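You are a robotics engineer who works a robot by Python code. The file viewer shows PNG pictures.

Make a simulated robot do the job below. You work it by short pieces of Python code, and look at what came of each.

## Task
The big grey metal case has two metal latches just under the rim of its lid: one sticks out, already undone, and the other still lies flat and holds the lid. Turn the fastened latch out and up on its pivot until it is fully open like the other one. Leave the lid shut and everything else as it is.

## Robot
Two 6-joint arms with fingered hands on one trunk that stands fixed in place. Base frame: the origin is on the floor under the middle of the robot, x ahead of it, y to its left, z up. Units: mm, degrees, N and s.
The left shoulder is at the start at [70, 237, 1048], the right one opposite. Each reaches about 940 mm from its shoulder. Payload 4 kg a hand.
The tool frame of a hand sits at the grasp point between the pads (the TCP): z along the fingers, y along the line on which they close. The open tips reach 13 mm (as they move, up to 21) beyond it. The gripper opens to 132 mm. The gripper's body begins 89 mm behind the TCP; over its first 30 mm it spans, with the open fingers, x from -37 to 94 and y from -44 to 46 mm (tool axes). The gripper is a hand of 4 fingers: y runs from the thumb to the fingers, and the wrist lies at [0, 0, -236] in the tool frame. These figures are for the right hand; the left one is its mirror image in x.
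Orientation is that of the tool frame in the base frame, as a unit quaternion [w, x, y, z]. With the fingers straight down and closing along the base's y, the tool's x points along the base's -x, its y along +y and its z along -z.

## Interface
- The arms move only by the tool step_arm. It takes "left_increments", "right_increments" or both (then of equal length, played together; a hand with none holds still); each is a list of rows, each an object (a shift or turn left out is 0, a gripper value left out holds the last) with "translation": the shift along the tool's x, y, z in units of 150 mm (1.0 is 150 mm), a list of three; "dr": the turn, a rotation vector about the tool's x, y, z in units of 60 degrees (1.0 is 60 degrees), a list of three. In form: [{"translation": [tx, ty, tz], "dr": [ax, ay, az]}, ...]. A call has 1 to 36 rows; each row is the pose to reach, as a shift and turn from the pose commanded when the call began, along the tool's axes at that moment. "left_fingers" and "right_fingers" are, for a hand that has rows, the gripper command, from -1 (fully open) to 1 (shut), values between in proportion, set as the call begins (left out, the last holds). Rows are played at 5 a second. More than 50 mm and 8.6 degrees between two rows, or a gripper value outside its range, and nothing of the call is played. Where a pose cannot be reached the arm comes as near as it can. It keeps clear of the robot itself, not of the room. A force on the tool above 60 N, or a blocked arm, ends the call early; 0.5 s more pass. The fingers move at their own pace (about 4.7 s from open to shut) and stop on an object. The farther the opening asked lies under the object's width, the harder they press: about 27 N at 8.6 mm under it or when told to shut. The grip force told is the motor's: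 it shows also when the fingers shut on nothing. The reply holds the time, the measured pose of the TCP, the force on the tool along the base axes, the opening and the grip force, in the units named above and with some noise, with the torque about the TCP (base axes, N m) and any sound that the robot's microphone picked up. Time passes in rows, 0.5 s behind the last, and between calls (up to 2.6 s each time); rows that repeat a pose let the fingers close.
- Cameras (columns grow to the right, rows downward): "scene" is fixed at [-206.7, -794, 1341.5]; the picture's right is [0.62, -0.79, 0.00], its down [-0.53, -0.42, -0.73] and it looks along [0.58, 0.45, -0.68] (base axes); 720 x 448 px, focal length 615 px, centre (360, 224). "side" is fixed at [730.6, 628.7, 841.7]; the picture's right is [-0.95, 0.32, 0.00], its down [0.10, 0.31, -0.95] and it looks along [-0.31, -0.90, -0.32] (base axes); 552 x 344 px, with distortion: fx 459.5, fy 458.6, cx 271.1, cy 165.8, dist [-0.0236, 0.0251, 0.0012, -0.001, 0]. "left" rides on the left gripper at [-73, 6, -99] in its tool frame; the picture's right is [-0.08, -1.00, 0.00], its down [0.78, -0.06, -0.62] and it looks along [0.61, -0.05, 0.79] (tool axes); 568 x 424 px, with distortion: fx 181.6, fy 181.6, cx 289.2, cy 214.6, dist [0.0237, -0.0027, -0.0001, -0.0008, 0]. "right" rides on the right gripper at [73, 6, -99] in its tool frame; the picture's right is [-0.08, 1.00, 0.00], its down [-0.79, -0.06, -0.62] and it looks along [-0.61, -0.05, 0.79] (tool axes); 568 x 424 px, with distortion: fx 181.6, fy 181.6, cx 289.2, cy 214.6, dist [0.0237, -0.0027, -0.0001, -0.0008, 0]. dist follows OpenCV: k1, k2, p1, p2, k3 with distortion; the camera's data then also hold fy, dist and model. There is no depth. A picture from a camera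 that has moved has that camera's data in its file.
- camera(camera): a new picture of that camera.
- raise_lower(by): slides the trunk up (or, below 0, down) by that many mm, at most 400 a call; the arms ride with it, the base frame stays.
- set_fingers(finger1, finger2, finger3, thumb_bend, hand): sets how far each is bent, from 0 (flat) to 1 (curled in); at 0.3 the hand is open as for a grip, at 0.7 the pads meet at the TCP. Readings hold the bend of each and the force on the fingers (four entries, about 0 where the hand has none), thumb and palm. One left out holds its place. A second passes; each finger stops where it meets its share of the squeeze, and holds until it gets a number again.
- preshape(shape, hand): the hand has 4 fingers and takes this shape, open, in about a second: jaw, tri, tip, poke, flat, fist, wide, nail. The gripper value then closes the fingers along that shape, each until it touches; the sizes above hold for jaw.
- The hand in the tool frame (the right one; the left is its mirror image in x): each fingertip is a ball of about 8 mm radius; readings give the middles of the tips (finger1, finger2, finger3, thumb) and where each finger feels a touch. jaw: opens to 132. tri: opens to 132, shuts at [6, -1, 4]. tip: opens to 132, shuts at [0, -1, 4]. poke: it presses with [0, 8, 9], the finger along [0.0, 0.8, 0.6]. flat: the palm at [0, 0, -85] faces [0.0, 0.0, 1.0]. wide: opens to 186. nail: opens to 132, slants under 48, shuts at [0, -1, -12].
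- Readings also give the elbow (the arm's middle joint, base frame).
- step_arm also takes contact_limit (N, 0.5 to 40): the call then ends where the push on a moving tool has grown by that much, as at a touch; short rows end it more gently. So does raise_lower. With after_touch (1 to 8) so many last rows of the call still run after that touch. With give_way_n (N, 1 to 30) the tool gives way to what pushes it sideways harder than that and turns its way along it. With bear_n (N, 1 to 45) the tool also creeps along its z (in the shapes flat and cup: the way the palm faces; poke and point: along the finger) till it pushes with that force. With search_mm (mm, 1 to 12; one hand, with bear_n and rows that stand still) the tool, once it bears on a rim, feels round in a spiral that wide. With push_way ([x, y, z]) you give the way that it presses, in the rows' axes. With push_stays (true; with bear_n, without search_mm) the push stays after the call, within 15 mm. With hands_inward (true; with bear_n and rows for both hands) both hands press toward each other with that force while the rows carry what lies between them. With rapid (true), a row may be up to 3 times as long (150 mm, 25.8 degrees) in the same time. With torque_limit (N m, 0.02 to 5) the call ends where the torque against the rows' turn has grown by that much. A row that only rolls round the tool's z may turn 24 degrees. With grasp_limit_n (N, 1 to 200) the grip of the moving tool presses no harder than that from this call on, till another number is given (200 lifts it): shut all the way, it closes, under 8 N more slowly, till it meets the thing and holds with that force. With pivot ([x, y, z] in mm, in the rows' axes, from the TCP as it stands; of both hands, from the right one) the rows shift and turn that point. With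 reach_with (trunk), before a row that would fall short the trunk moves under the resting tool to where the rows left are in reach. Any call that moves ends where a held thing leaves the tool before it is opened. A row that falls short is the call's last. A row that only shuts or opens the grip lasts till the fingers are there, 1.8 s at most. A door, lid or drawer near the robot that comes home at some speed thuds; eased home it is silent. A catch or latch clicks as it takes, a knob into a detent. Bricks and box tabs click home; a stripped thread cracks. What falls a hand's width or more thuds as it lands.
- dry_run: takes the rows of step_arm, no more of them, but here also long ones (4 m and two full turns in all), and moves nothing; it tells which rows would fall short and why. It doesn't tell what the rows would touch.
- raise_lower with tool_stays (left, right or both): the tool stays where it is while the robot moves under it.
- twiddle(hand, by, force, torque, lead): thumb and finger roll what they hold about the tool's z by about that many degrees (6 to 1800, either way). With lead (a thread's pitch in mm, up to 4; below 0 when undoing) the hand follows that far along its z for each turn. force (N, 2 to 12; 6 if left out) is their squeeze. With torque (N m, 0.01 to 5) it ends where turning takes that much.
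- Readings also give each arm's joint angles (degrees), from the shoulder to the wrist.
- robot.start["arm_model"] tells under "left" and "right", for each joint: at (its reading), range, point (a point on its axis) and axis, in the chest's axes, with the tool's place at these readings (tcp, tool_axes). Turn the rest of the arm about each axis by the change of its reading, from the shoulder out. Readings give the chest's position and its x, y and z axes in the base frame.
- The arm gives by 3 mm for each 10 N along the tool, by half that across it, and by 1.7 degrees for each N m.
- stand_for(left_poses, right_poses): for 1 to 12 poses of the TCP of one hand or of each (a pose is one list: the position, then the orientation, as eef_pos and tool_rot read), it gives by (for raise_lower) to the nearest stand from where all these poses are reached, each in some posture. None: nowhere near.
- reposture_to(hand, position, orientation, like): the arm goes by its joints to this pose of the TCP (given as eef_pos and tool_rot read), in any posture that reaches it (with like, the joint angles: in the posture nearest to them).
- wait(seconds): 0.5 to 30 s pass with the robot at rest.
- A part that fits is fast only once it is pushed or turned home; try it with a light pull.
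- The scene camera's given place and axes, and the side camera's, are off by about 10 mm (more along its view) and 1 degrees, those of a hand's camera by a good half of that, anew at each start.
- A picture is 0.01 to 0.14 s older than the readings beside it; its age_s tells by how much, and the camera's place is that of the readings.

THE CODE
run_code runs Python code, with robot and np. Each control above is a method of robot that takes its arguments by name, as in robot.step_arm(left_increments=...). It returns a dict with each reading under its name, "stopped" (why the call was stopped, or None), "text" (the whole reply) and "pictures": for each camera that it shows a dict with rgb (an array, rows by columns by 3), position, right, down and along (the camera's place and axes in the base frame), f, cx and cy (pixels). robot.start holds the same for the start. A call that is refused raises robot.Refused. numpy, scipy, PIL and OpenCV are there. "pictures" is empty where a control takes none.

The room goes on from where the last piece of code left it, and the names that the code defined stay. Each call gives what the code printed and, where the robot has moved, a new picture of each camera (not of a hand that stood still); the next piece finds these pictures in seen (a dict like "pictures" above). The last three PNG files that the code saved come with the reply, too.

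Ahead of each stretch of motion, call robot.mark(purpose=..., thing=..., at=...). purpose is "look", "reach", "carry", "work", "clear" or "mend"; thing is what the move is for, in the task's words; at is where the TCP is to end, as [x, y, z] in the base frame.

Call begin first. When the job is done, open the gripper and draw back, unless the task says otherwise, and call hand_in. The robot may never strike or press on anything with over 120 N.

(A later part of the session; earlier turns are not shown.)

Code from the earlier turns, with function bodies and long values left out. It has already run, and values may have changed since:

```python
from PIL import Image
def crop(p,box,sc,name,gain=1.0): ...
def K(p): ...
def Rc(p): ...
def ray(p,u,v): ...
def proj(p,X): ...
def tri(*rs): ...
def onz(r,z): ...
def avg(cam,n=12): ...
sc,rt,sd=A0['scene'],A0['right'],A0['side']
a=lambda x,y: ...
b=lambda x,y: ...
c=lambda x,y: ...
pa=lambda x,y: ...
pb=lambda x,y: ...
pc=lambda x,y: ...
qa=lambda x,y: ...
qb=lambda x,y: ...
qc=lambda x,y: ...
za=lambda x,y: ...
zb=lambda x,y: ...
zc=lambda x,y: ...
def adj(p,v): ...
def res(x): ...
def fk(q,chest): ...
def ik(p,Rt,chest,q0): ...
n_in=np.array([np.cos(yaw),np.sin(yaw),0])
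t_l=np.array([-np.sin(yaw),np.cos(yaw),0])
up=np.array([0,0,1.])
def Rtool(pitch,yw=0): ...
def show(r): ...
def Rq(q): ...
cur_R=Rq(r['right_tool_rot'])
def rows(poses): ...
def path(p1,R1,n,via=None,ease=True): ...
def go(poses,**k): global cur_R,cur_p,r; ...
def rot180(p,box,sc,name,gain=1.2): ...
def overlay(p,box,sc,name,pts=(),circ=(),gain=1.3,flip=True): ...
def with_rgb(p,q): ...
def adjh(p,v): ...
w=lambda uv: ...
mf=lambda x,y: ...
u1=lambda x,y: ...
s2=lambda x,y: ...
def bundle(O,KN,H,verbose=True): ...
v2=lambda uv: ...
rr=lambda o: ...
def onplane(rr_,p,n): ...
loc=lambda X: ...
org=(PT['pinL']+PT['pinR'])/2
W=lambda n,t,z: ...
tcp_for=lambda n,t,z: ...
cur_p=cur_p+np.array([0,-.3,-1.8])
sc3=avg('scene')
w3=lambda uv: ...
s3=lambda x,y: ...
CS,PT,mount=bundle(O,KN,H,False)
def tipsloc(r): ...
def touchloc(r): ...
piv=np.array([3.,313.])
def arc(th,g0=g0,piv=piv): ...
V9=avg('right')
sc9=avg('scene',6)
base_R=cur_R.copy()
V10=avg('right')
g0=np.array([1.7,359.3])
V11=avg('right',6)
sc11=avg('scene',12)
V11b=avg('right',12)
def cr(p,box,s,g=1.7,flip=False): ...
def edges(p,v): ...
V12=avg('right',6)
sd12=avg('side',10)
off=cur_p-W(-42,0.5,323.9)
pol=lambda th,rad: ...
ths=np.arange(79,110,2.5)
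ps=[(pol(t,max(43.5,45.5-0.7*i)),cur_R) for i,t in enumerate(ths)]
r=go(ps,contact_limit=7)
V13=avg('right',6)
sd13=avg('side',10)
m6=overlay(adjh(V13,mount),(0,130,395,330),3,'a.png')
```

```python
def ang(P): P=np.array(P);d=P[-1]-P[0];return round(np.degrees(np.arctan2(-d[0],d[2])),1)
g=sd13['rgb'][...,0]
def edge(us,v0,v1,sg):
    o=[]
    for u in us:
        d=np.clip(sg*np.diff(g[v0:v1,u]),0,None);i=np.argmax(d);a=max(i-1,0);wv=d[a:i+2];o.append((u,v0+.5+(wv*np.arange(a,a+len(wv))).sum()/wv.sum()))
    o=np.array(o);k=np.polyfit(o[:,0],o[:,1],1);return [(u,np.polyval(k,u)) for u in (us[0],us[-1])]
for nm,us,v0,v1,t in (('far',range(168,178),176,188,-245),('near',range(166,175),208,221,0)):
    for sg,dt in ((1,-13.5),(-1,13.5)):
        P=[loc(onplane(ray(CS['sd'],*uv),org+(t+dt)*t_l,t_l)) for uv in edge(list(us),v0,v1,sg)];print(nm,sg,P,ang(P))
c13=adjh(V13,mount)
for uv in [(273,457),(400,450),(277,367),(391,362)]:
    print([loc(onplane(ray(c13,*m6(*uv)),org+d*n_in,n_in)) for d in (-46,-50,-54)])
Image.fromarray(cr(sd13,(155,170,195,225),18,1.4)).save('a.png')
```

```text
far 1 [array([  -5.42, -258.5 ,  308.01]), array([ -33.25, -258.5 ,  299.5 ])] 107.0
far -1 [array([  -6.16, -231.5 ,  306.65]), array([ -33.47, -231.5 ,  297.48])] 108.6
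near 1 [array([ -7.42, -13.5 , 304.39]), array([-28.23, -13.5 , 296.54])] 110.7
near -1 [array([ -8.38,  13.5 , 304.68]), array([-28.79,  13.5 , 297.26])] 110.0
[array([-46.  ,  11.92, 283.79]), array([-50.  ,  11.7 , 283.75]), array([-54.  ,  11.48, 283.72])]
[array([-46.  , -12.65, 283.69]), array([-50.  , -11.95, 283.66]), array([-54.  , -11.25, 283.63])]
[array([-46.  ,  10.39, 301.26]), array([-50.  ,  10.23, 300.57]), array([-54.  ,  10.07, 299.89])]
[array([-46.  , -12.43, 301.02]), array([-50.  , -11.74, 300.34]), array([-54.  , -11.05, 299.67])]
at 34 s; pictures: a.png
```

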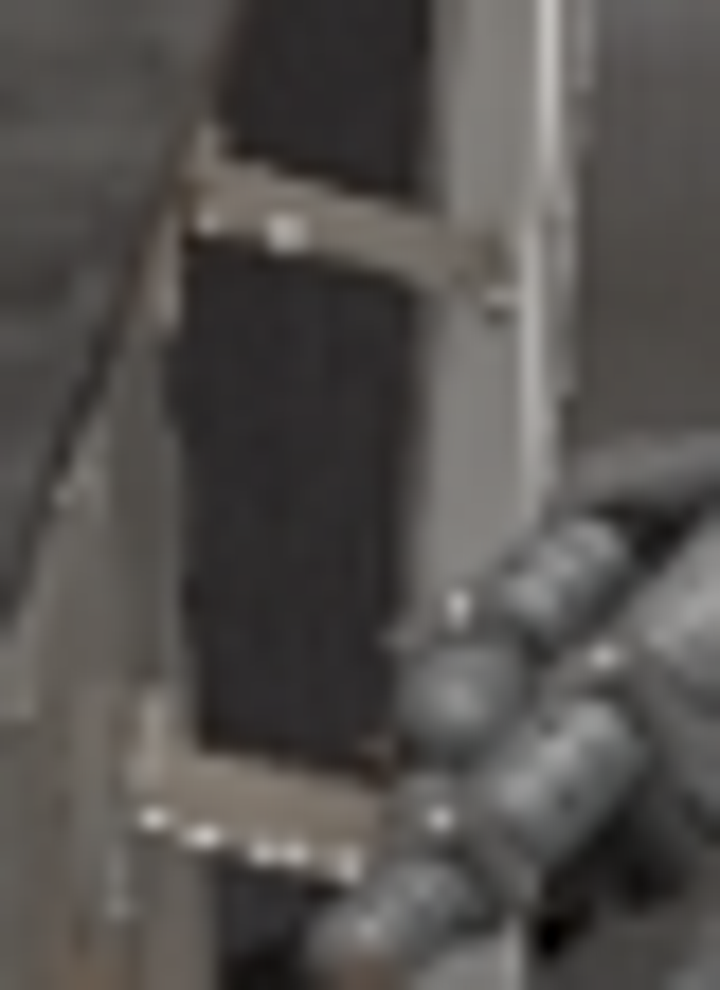

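```python
tgt=W(-160,50,365)
robot.mark(purpose='clear',thing='the opened latch of the grey metal case',at=tgt.tolist())
ps=path(tgt,Rtool(35),12,via=cur_p+65*up-8*n_in)
q=r['right_joint angles'];ch=np.array(r['chest position'])
for p,Rm in ps:
    q,e=ik(p,Rm,ch,q);el=fk(q,ch)[2][3];assert e<1 and el[1]>-530,(e,el)
r=go(ps,right_fingers=-1,grasp_limit_n=200)
V14=avg('right',8);sd14=avg('side',12);sc14=avg('scene',8)
g=sd14['rgb'][...,0]
for nm,us,v0,v1,t in (('far',range(168,178),176,188,-245),('near',range(166,177),208,222,0)):
    for sg,dt in ((1,-13.5),(-1,13.5)):
        P=[loc(onplane(ray(CS['sd'],*uv),org+(t+dt)*t_l,t_l)) for uv in edge(list(us),v0,v1,sg)];print(nm,sg,P,ang(P))
rot180(V14,(0,0,568,424),2.2,'a.png')
Image.fromarray(np.hstack([cr(p,(0,0,260,344),3,1.4) for p in (sd,sd14)])).save('b.png')
Image.fromarray(np.hstack([cr(p,(400,120,720,448),2,1.4) for p in (sc,sc14)])).save('c.png')
```

```text
None
right_eef_pos [484.5, -451.7, 365.4]
right_tool_rot [0.463, 0.071, 0.883, -0.038]
right_contact_force [0.1, -0.2, -0.1]
right_wrist_torque [-0.02, 0.01, -0.01]
right_width 130.8
right_grasp_force 0.1
right_finger forces [0.1, 0.1, 0.1, 0.0, 0.0, 0.0]
right_fingertips [[22.9, 101.4, -11.8], [-0.1, 73.9, 4.8], [-22.9, 102.4, -11.5], [0.0, -75.2, 2.9]]
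right_joint angles [-30.3, 47.2, 0.0, 113.5, -3.0, -32.1, -35.3]
right_elbow [-26.2, -501.3, 601.3]
chest position [-0.1, 0.6, 828.0]
['clock: 36.9', "right joints allow a turn about the tool's z of: [200.0, -130.0]"] [("right joints allow a turn about the tool's z of", [200.0, -130.0])]
far 1 [array([  -5.42, -258.5 ,  308.01]), array([ -33.25, -258.5 ,  299.51])] 107.0
far -1 [array([  -6.16, -231.5 ,  306.55]), array([ -33.47, -231.5 ,  297.52])] 108.3
near 1 [array([ -7.42, -13.5 , 304.48]), array([-33.71, -13.5 , 298.27])] 103.3
near -1 [array([ -8.38,  13.5 , 304.7 ]), array([-33.9 ,  13.5 , 295.15])] 110.5
at 37 s; pictures: scene, right, side, a.png, b.png, c.png
```

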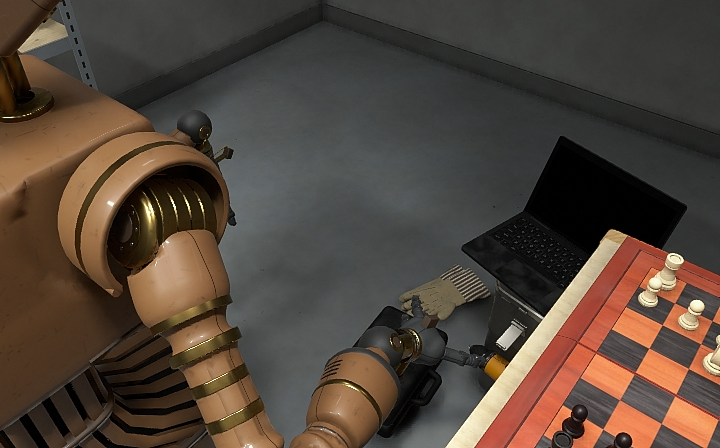

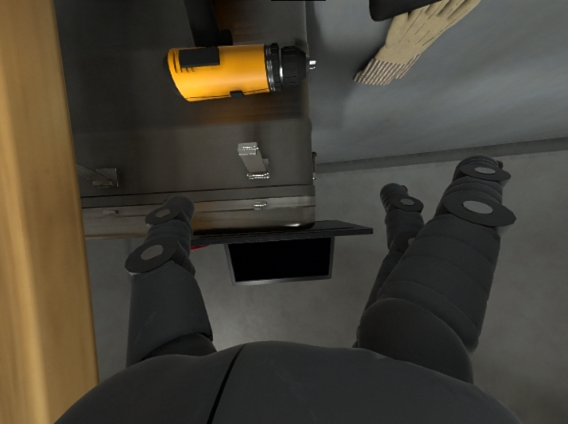

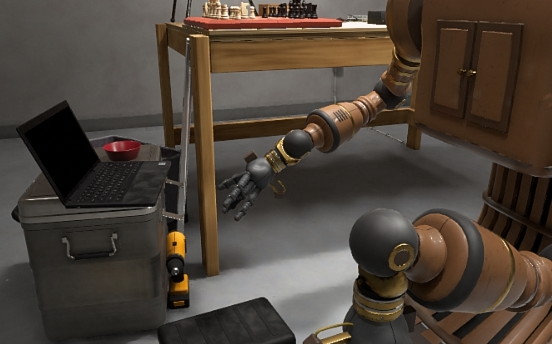

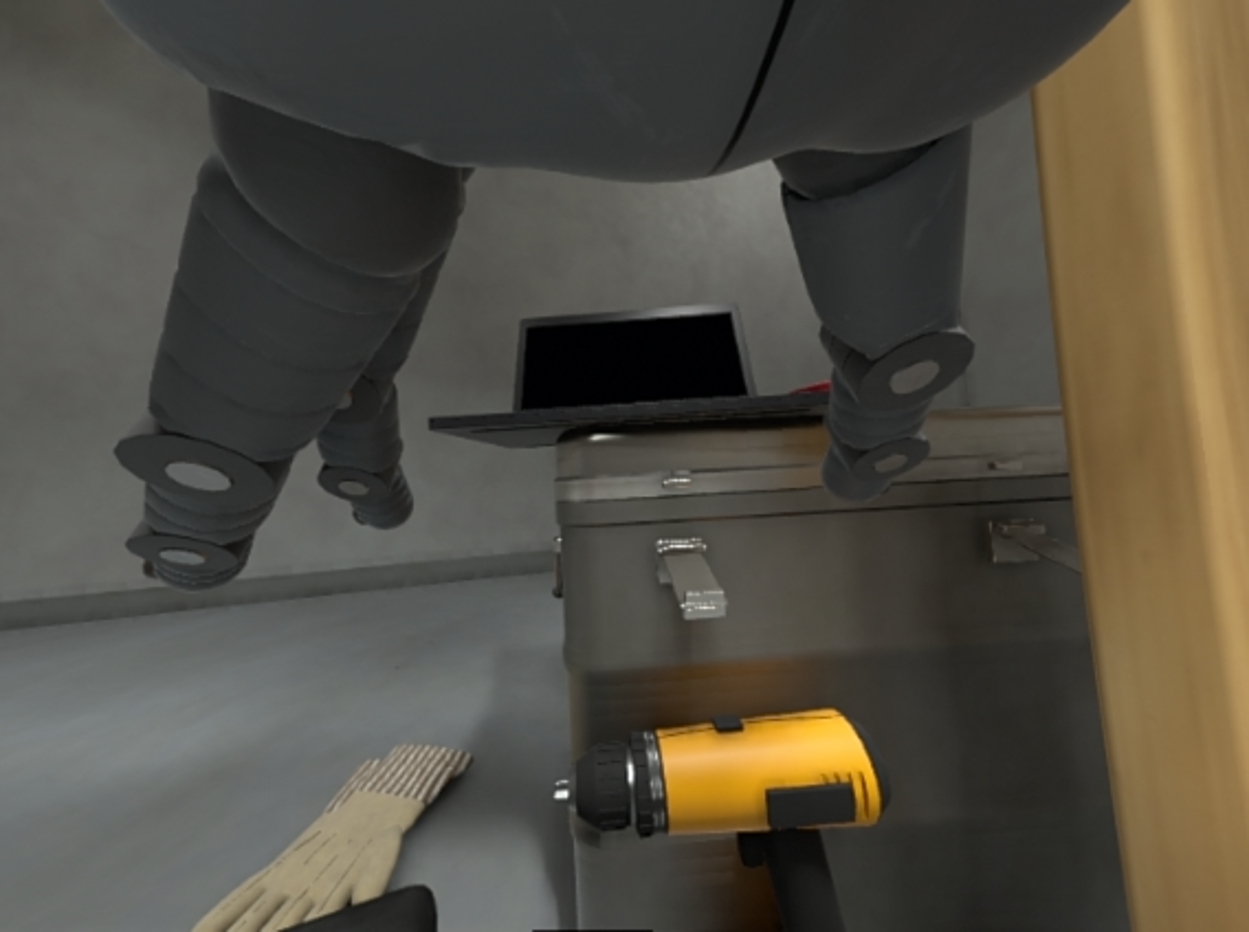

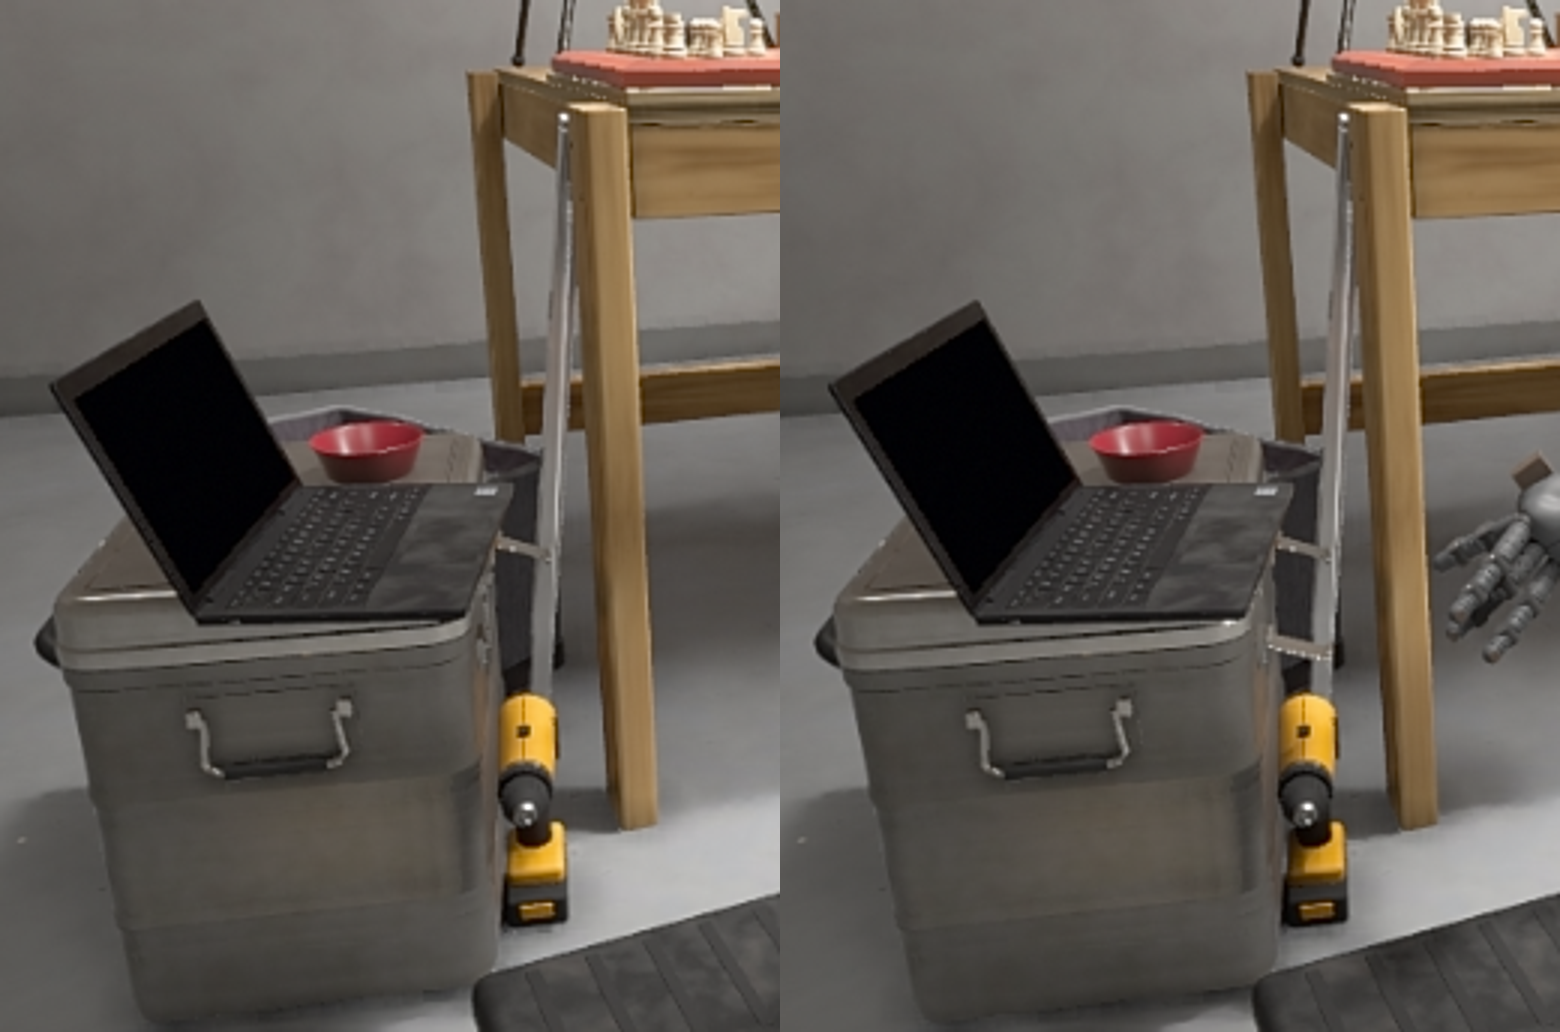

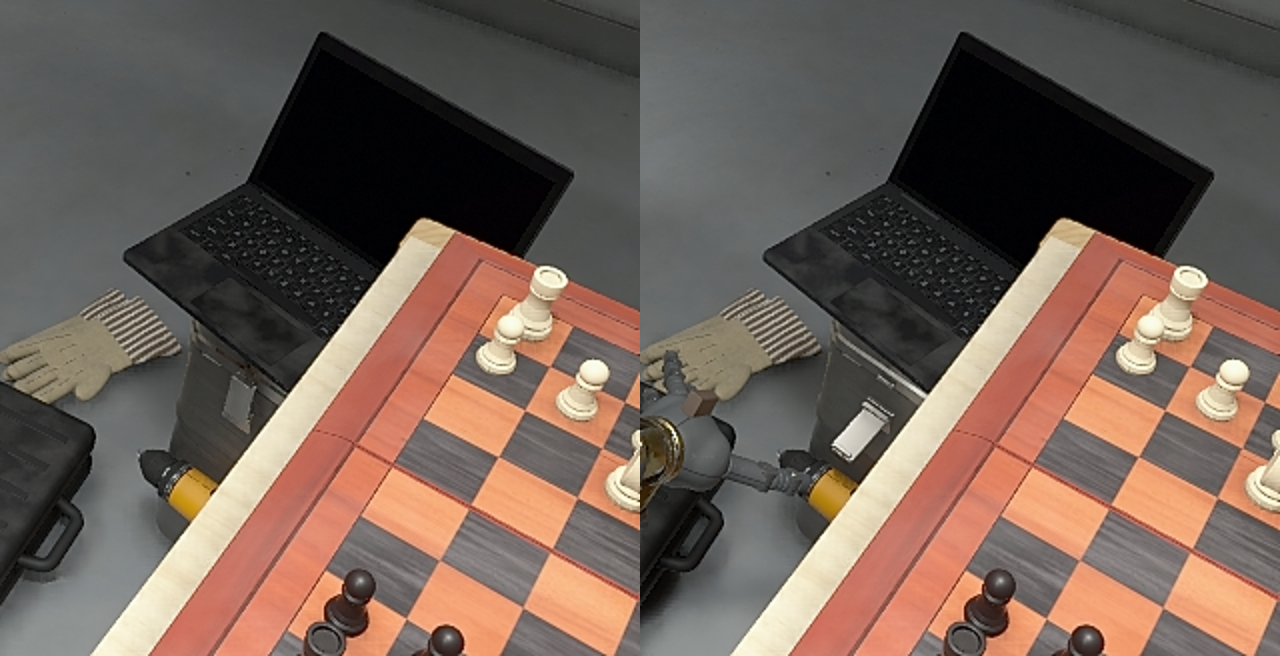

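```python
Image.fromarray(np.hstack([cr(p,(155,170,195,228),16,1.4) for p in (sd13,sd14)])).save('a.png')
for p in (sd13,sd14):
    g=p['rgb'][...,0]
    for sg,dt,v0,v1 in ((1,-13.5,209,216),(-1,13.5,214,222)):
        P=[loc(onplane(ray(CS['sd'],*uv),org+dt*t_l,t_l)) for uv in edge(list(range(166,175)),v0,v1,sg)];print(sg,P,ang(P))
```

```text
1 [array([ -7.68, -13.5 , 307.91]), array([-28.52, -13.5 , 300.8 ])] 108.8
-1 [array([ -8.38,  13.5 , 304.68]), array([-28.79,  13.5 , 297.26])] 110.0
1 [array([ -7.68, -13.5 , 307.93]), array([-28.52, -13.5 , 300.81])] 108.8
-1 [array([ -8.39,  13.5 , 304.78]), array([-28.77,  13.5 , 296.94])] 111.0
at 37 s; pictures: a.png
```

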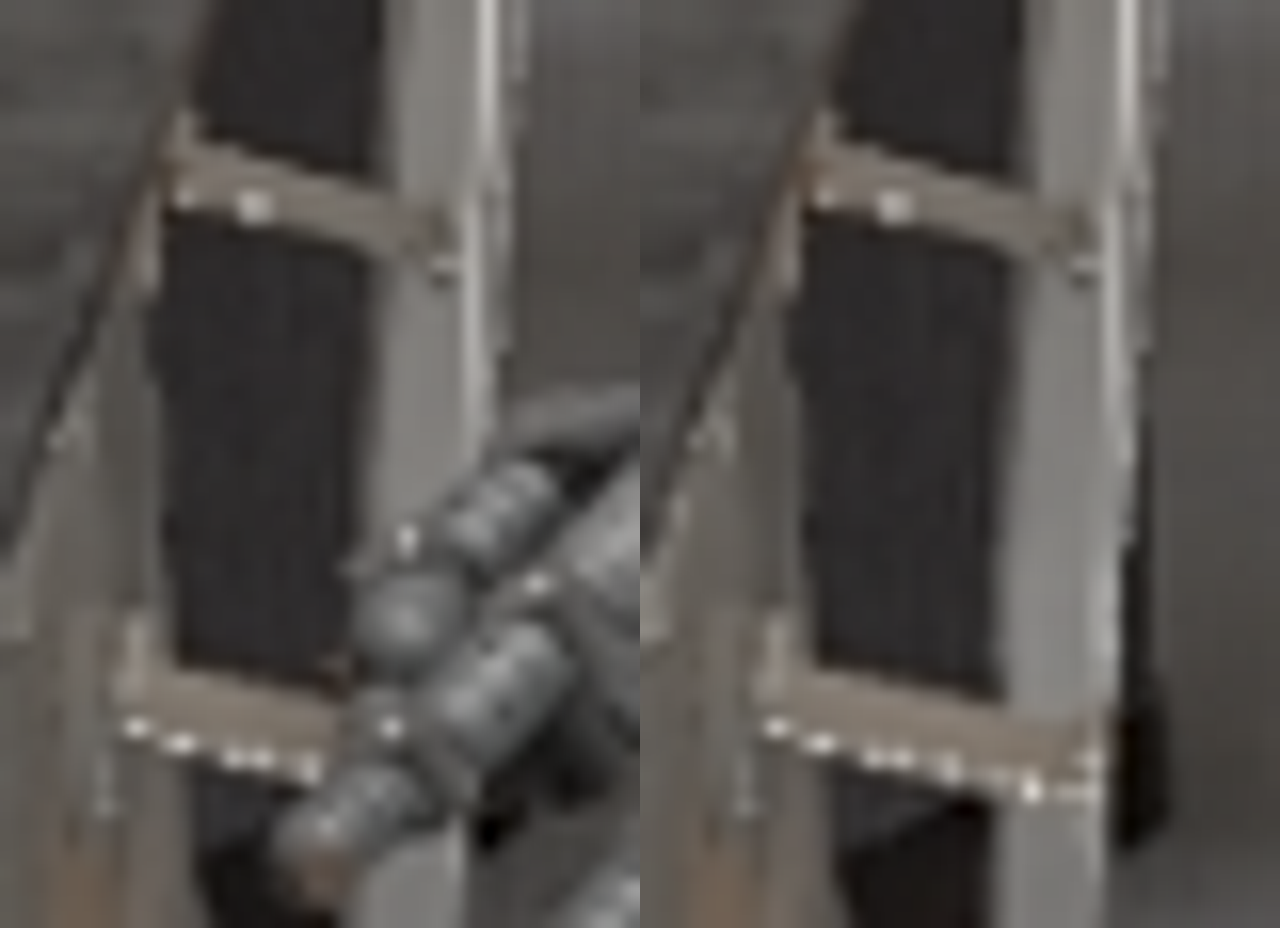

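Request:
hand_in()

```text
Handed in.
```

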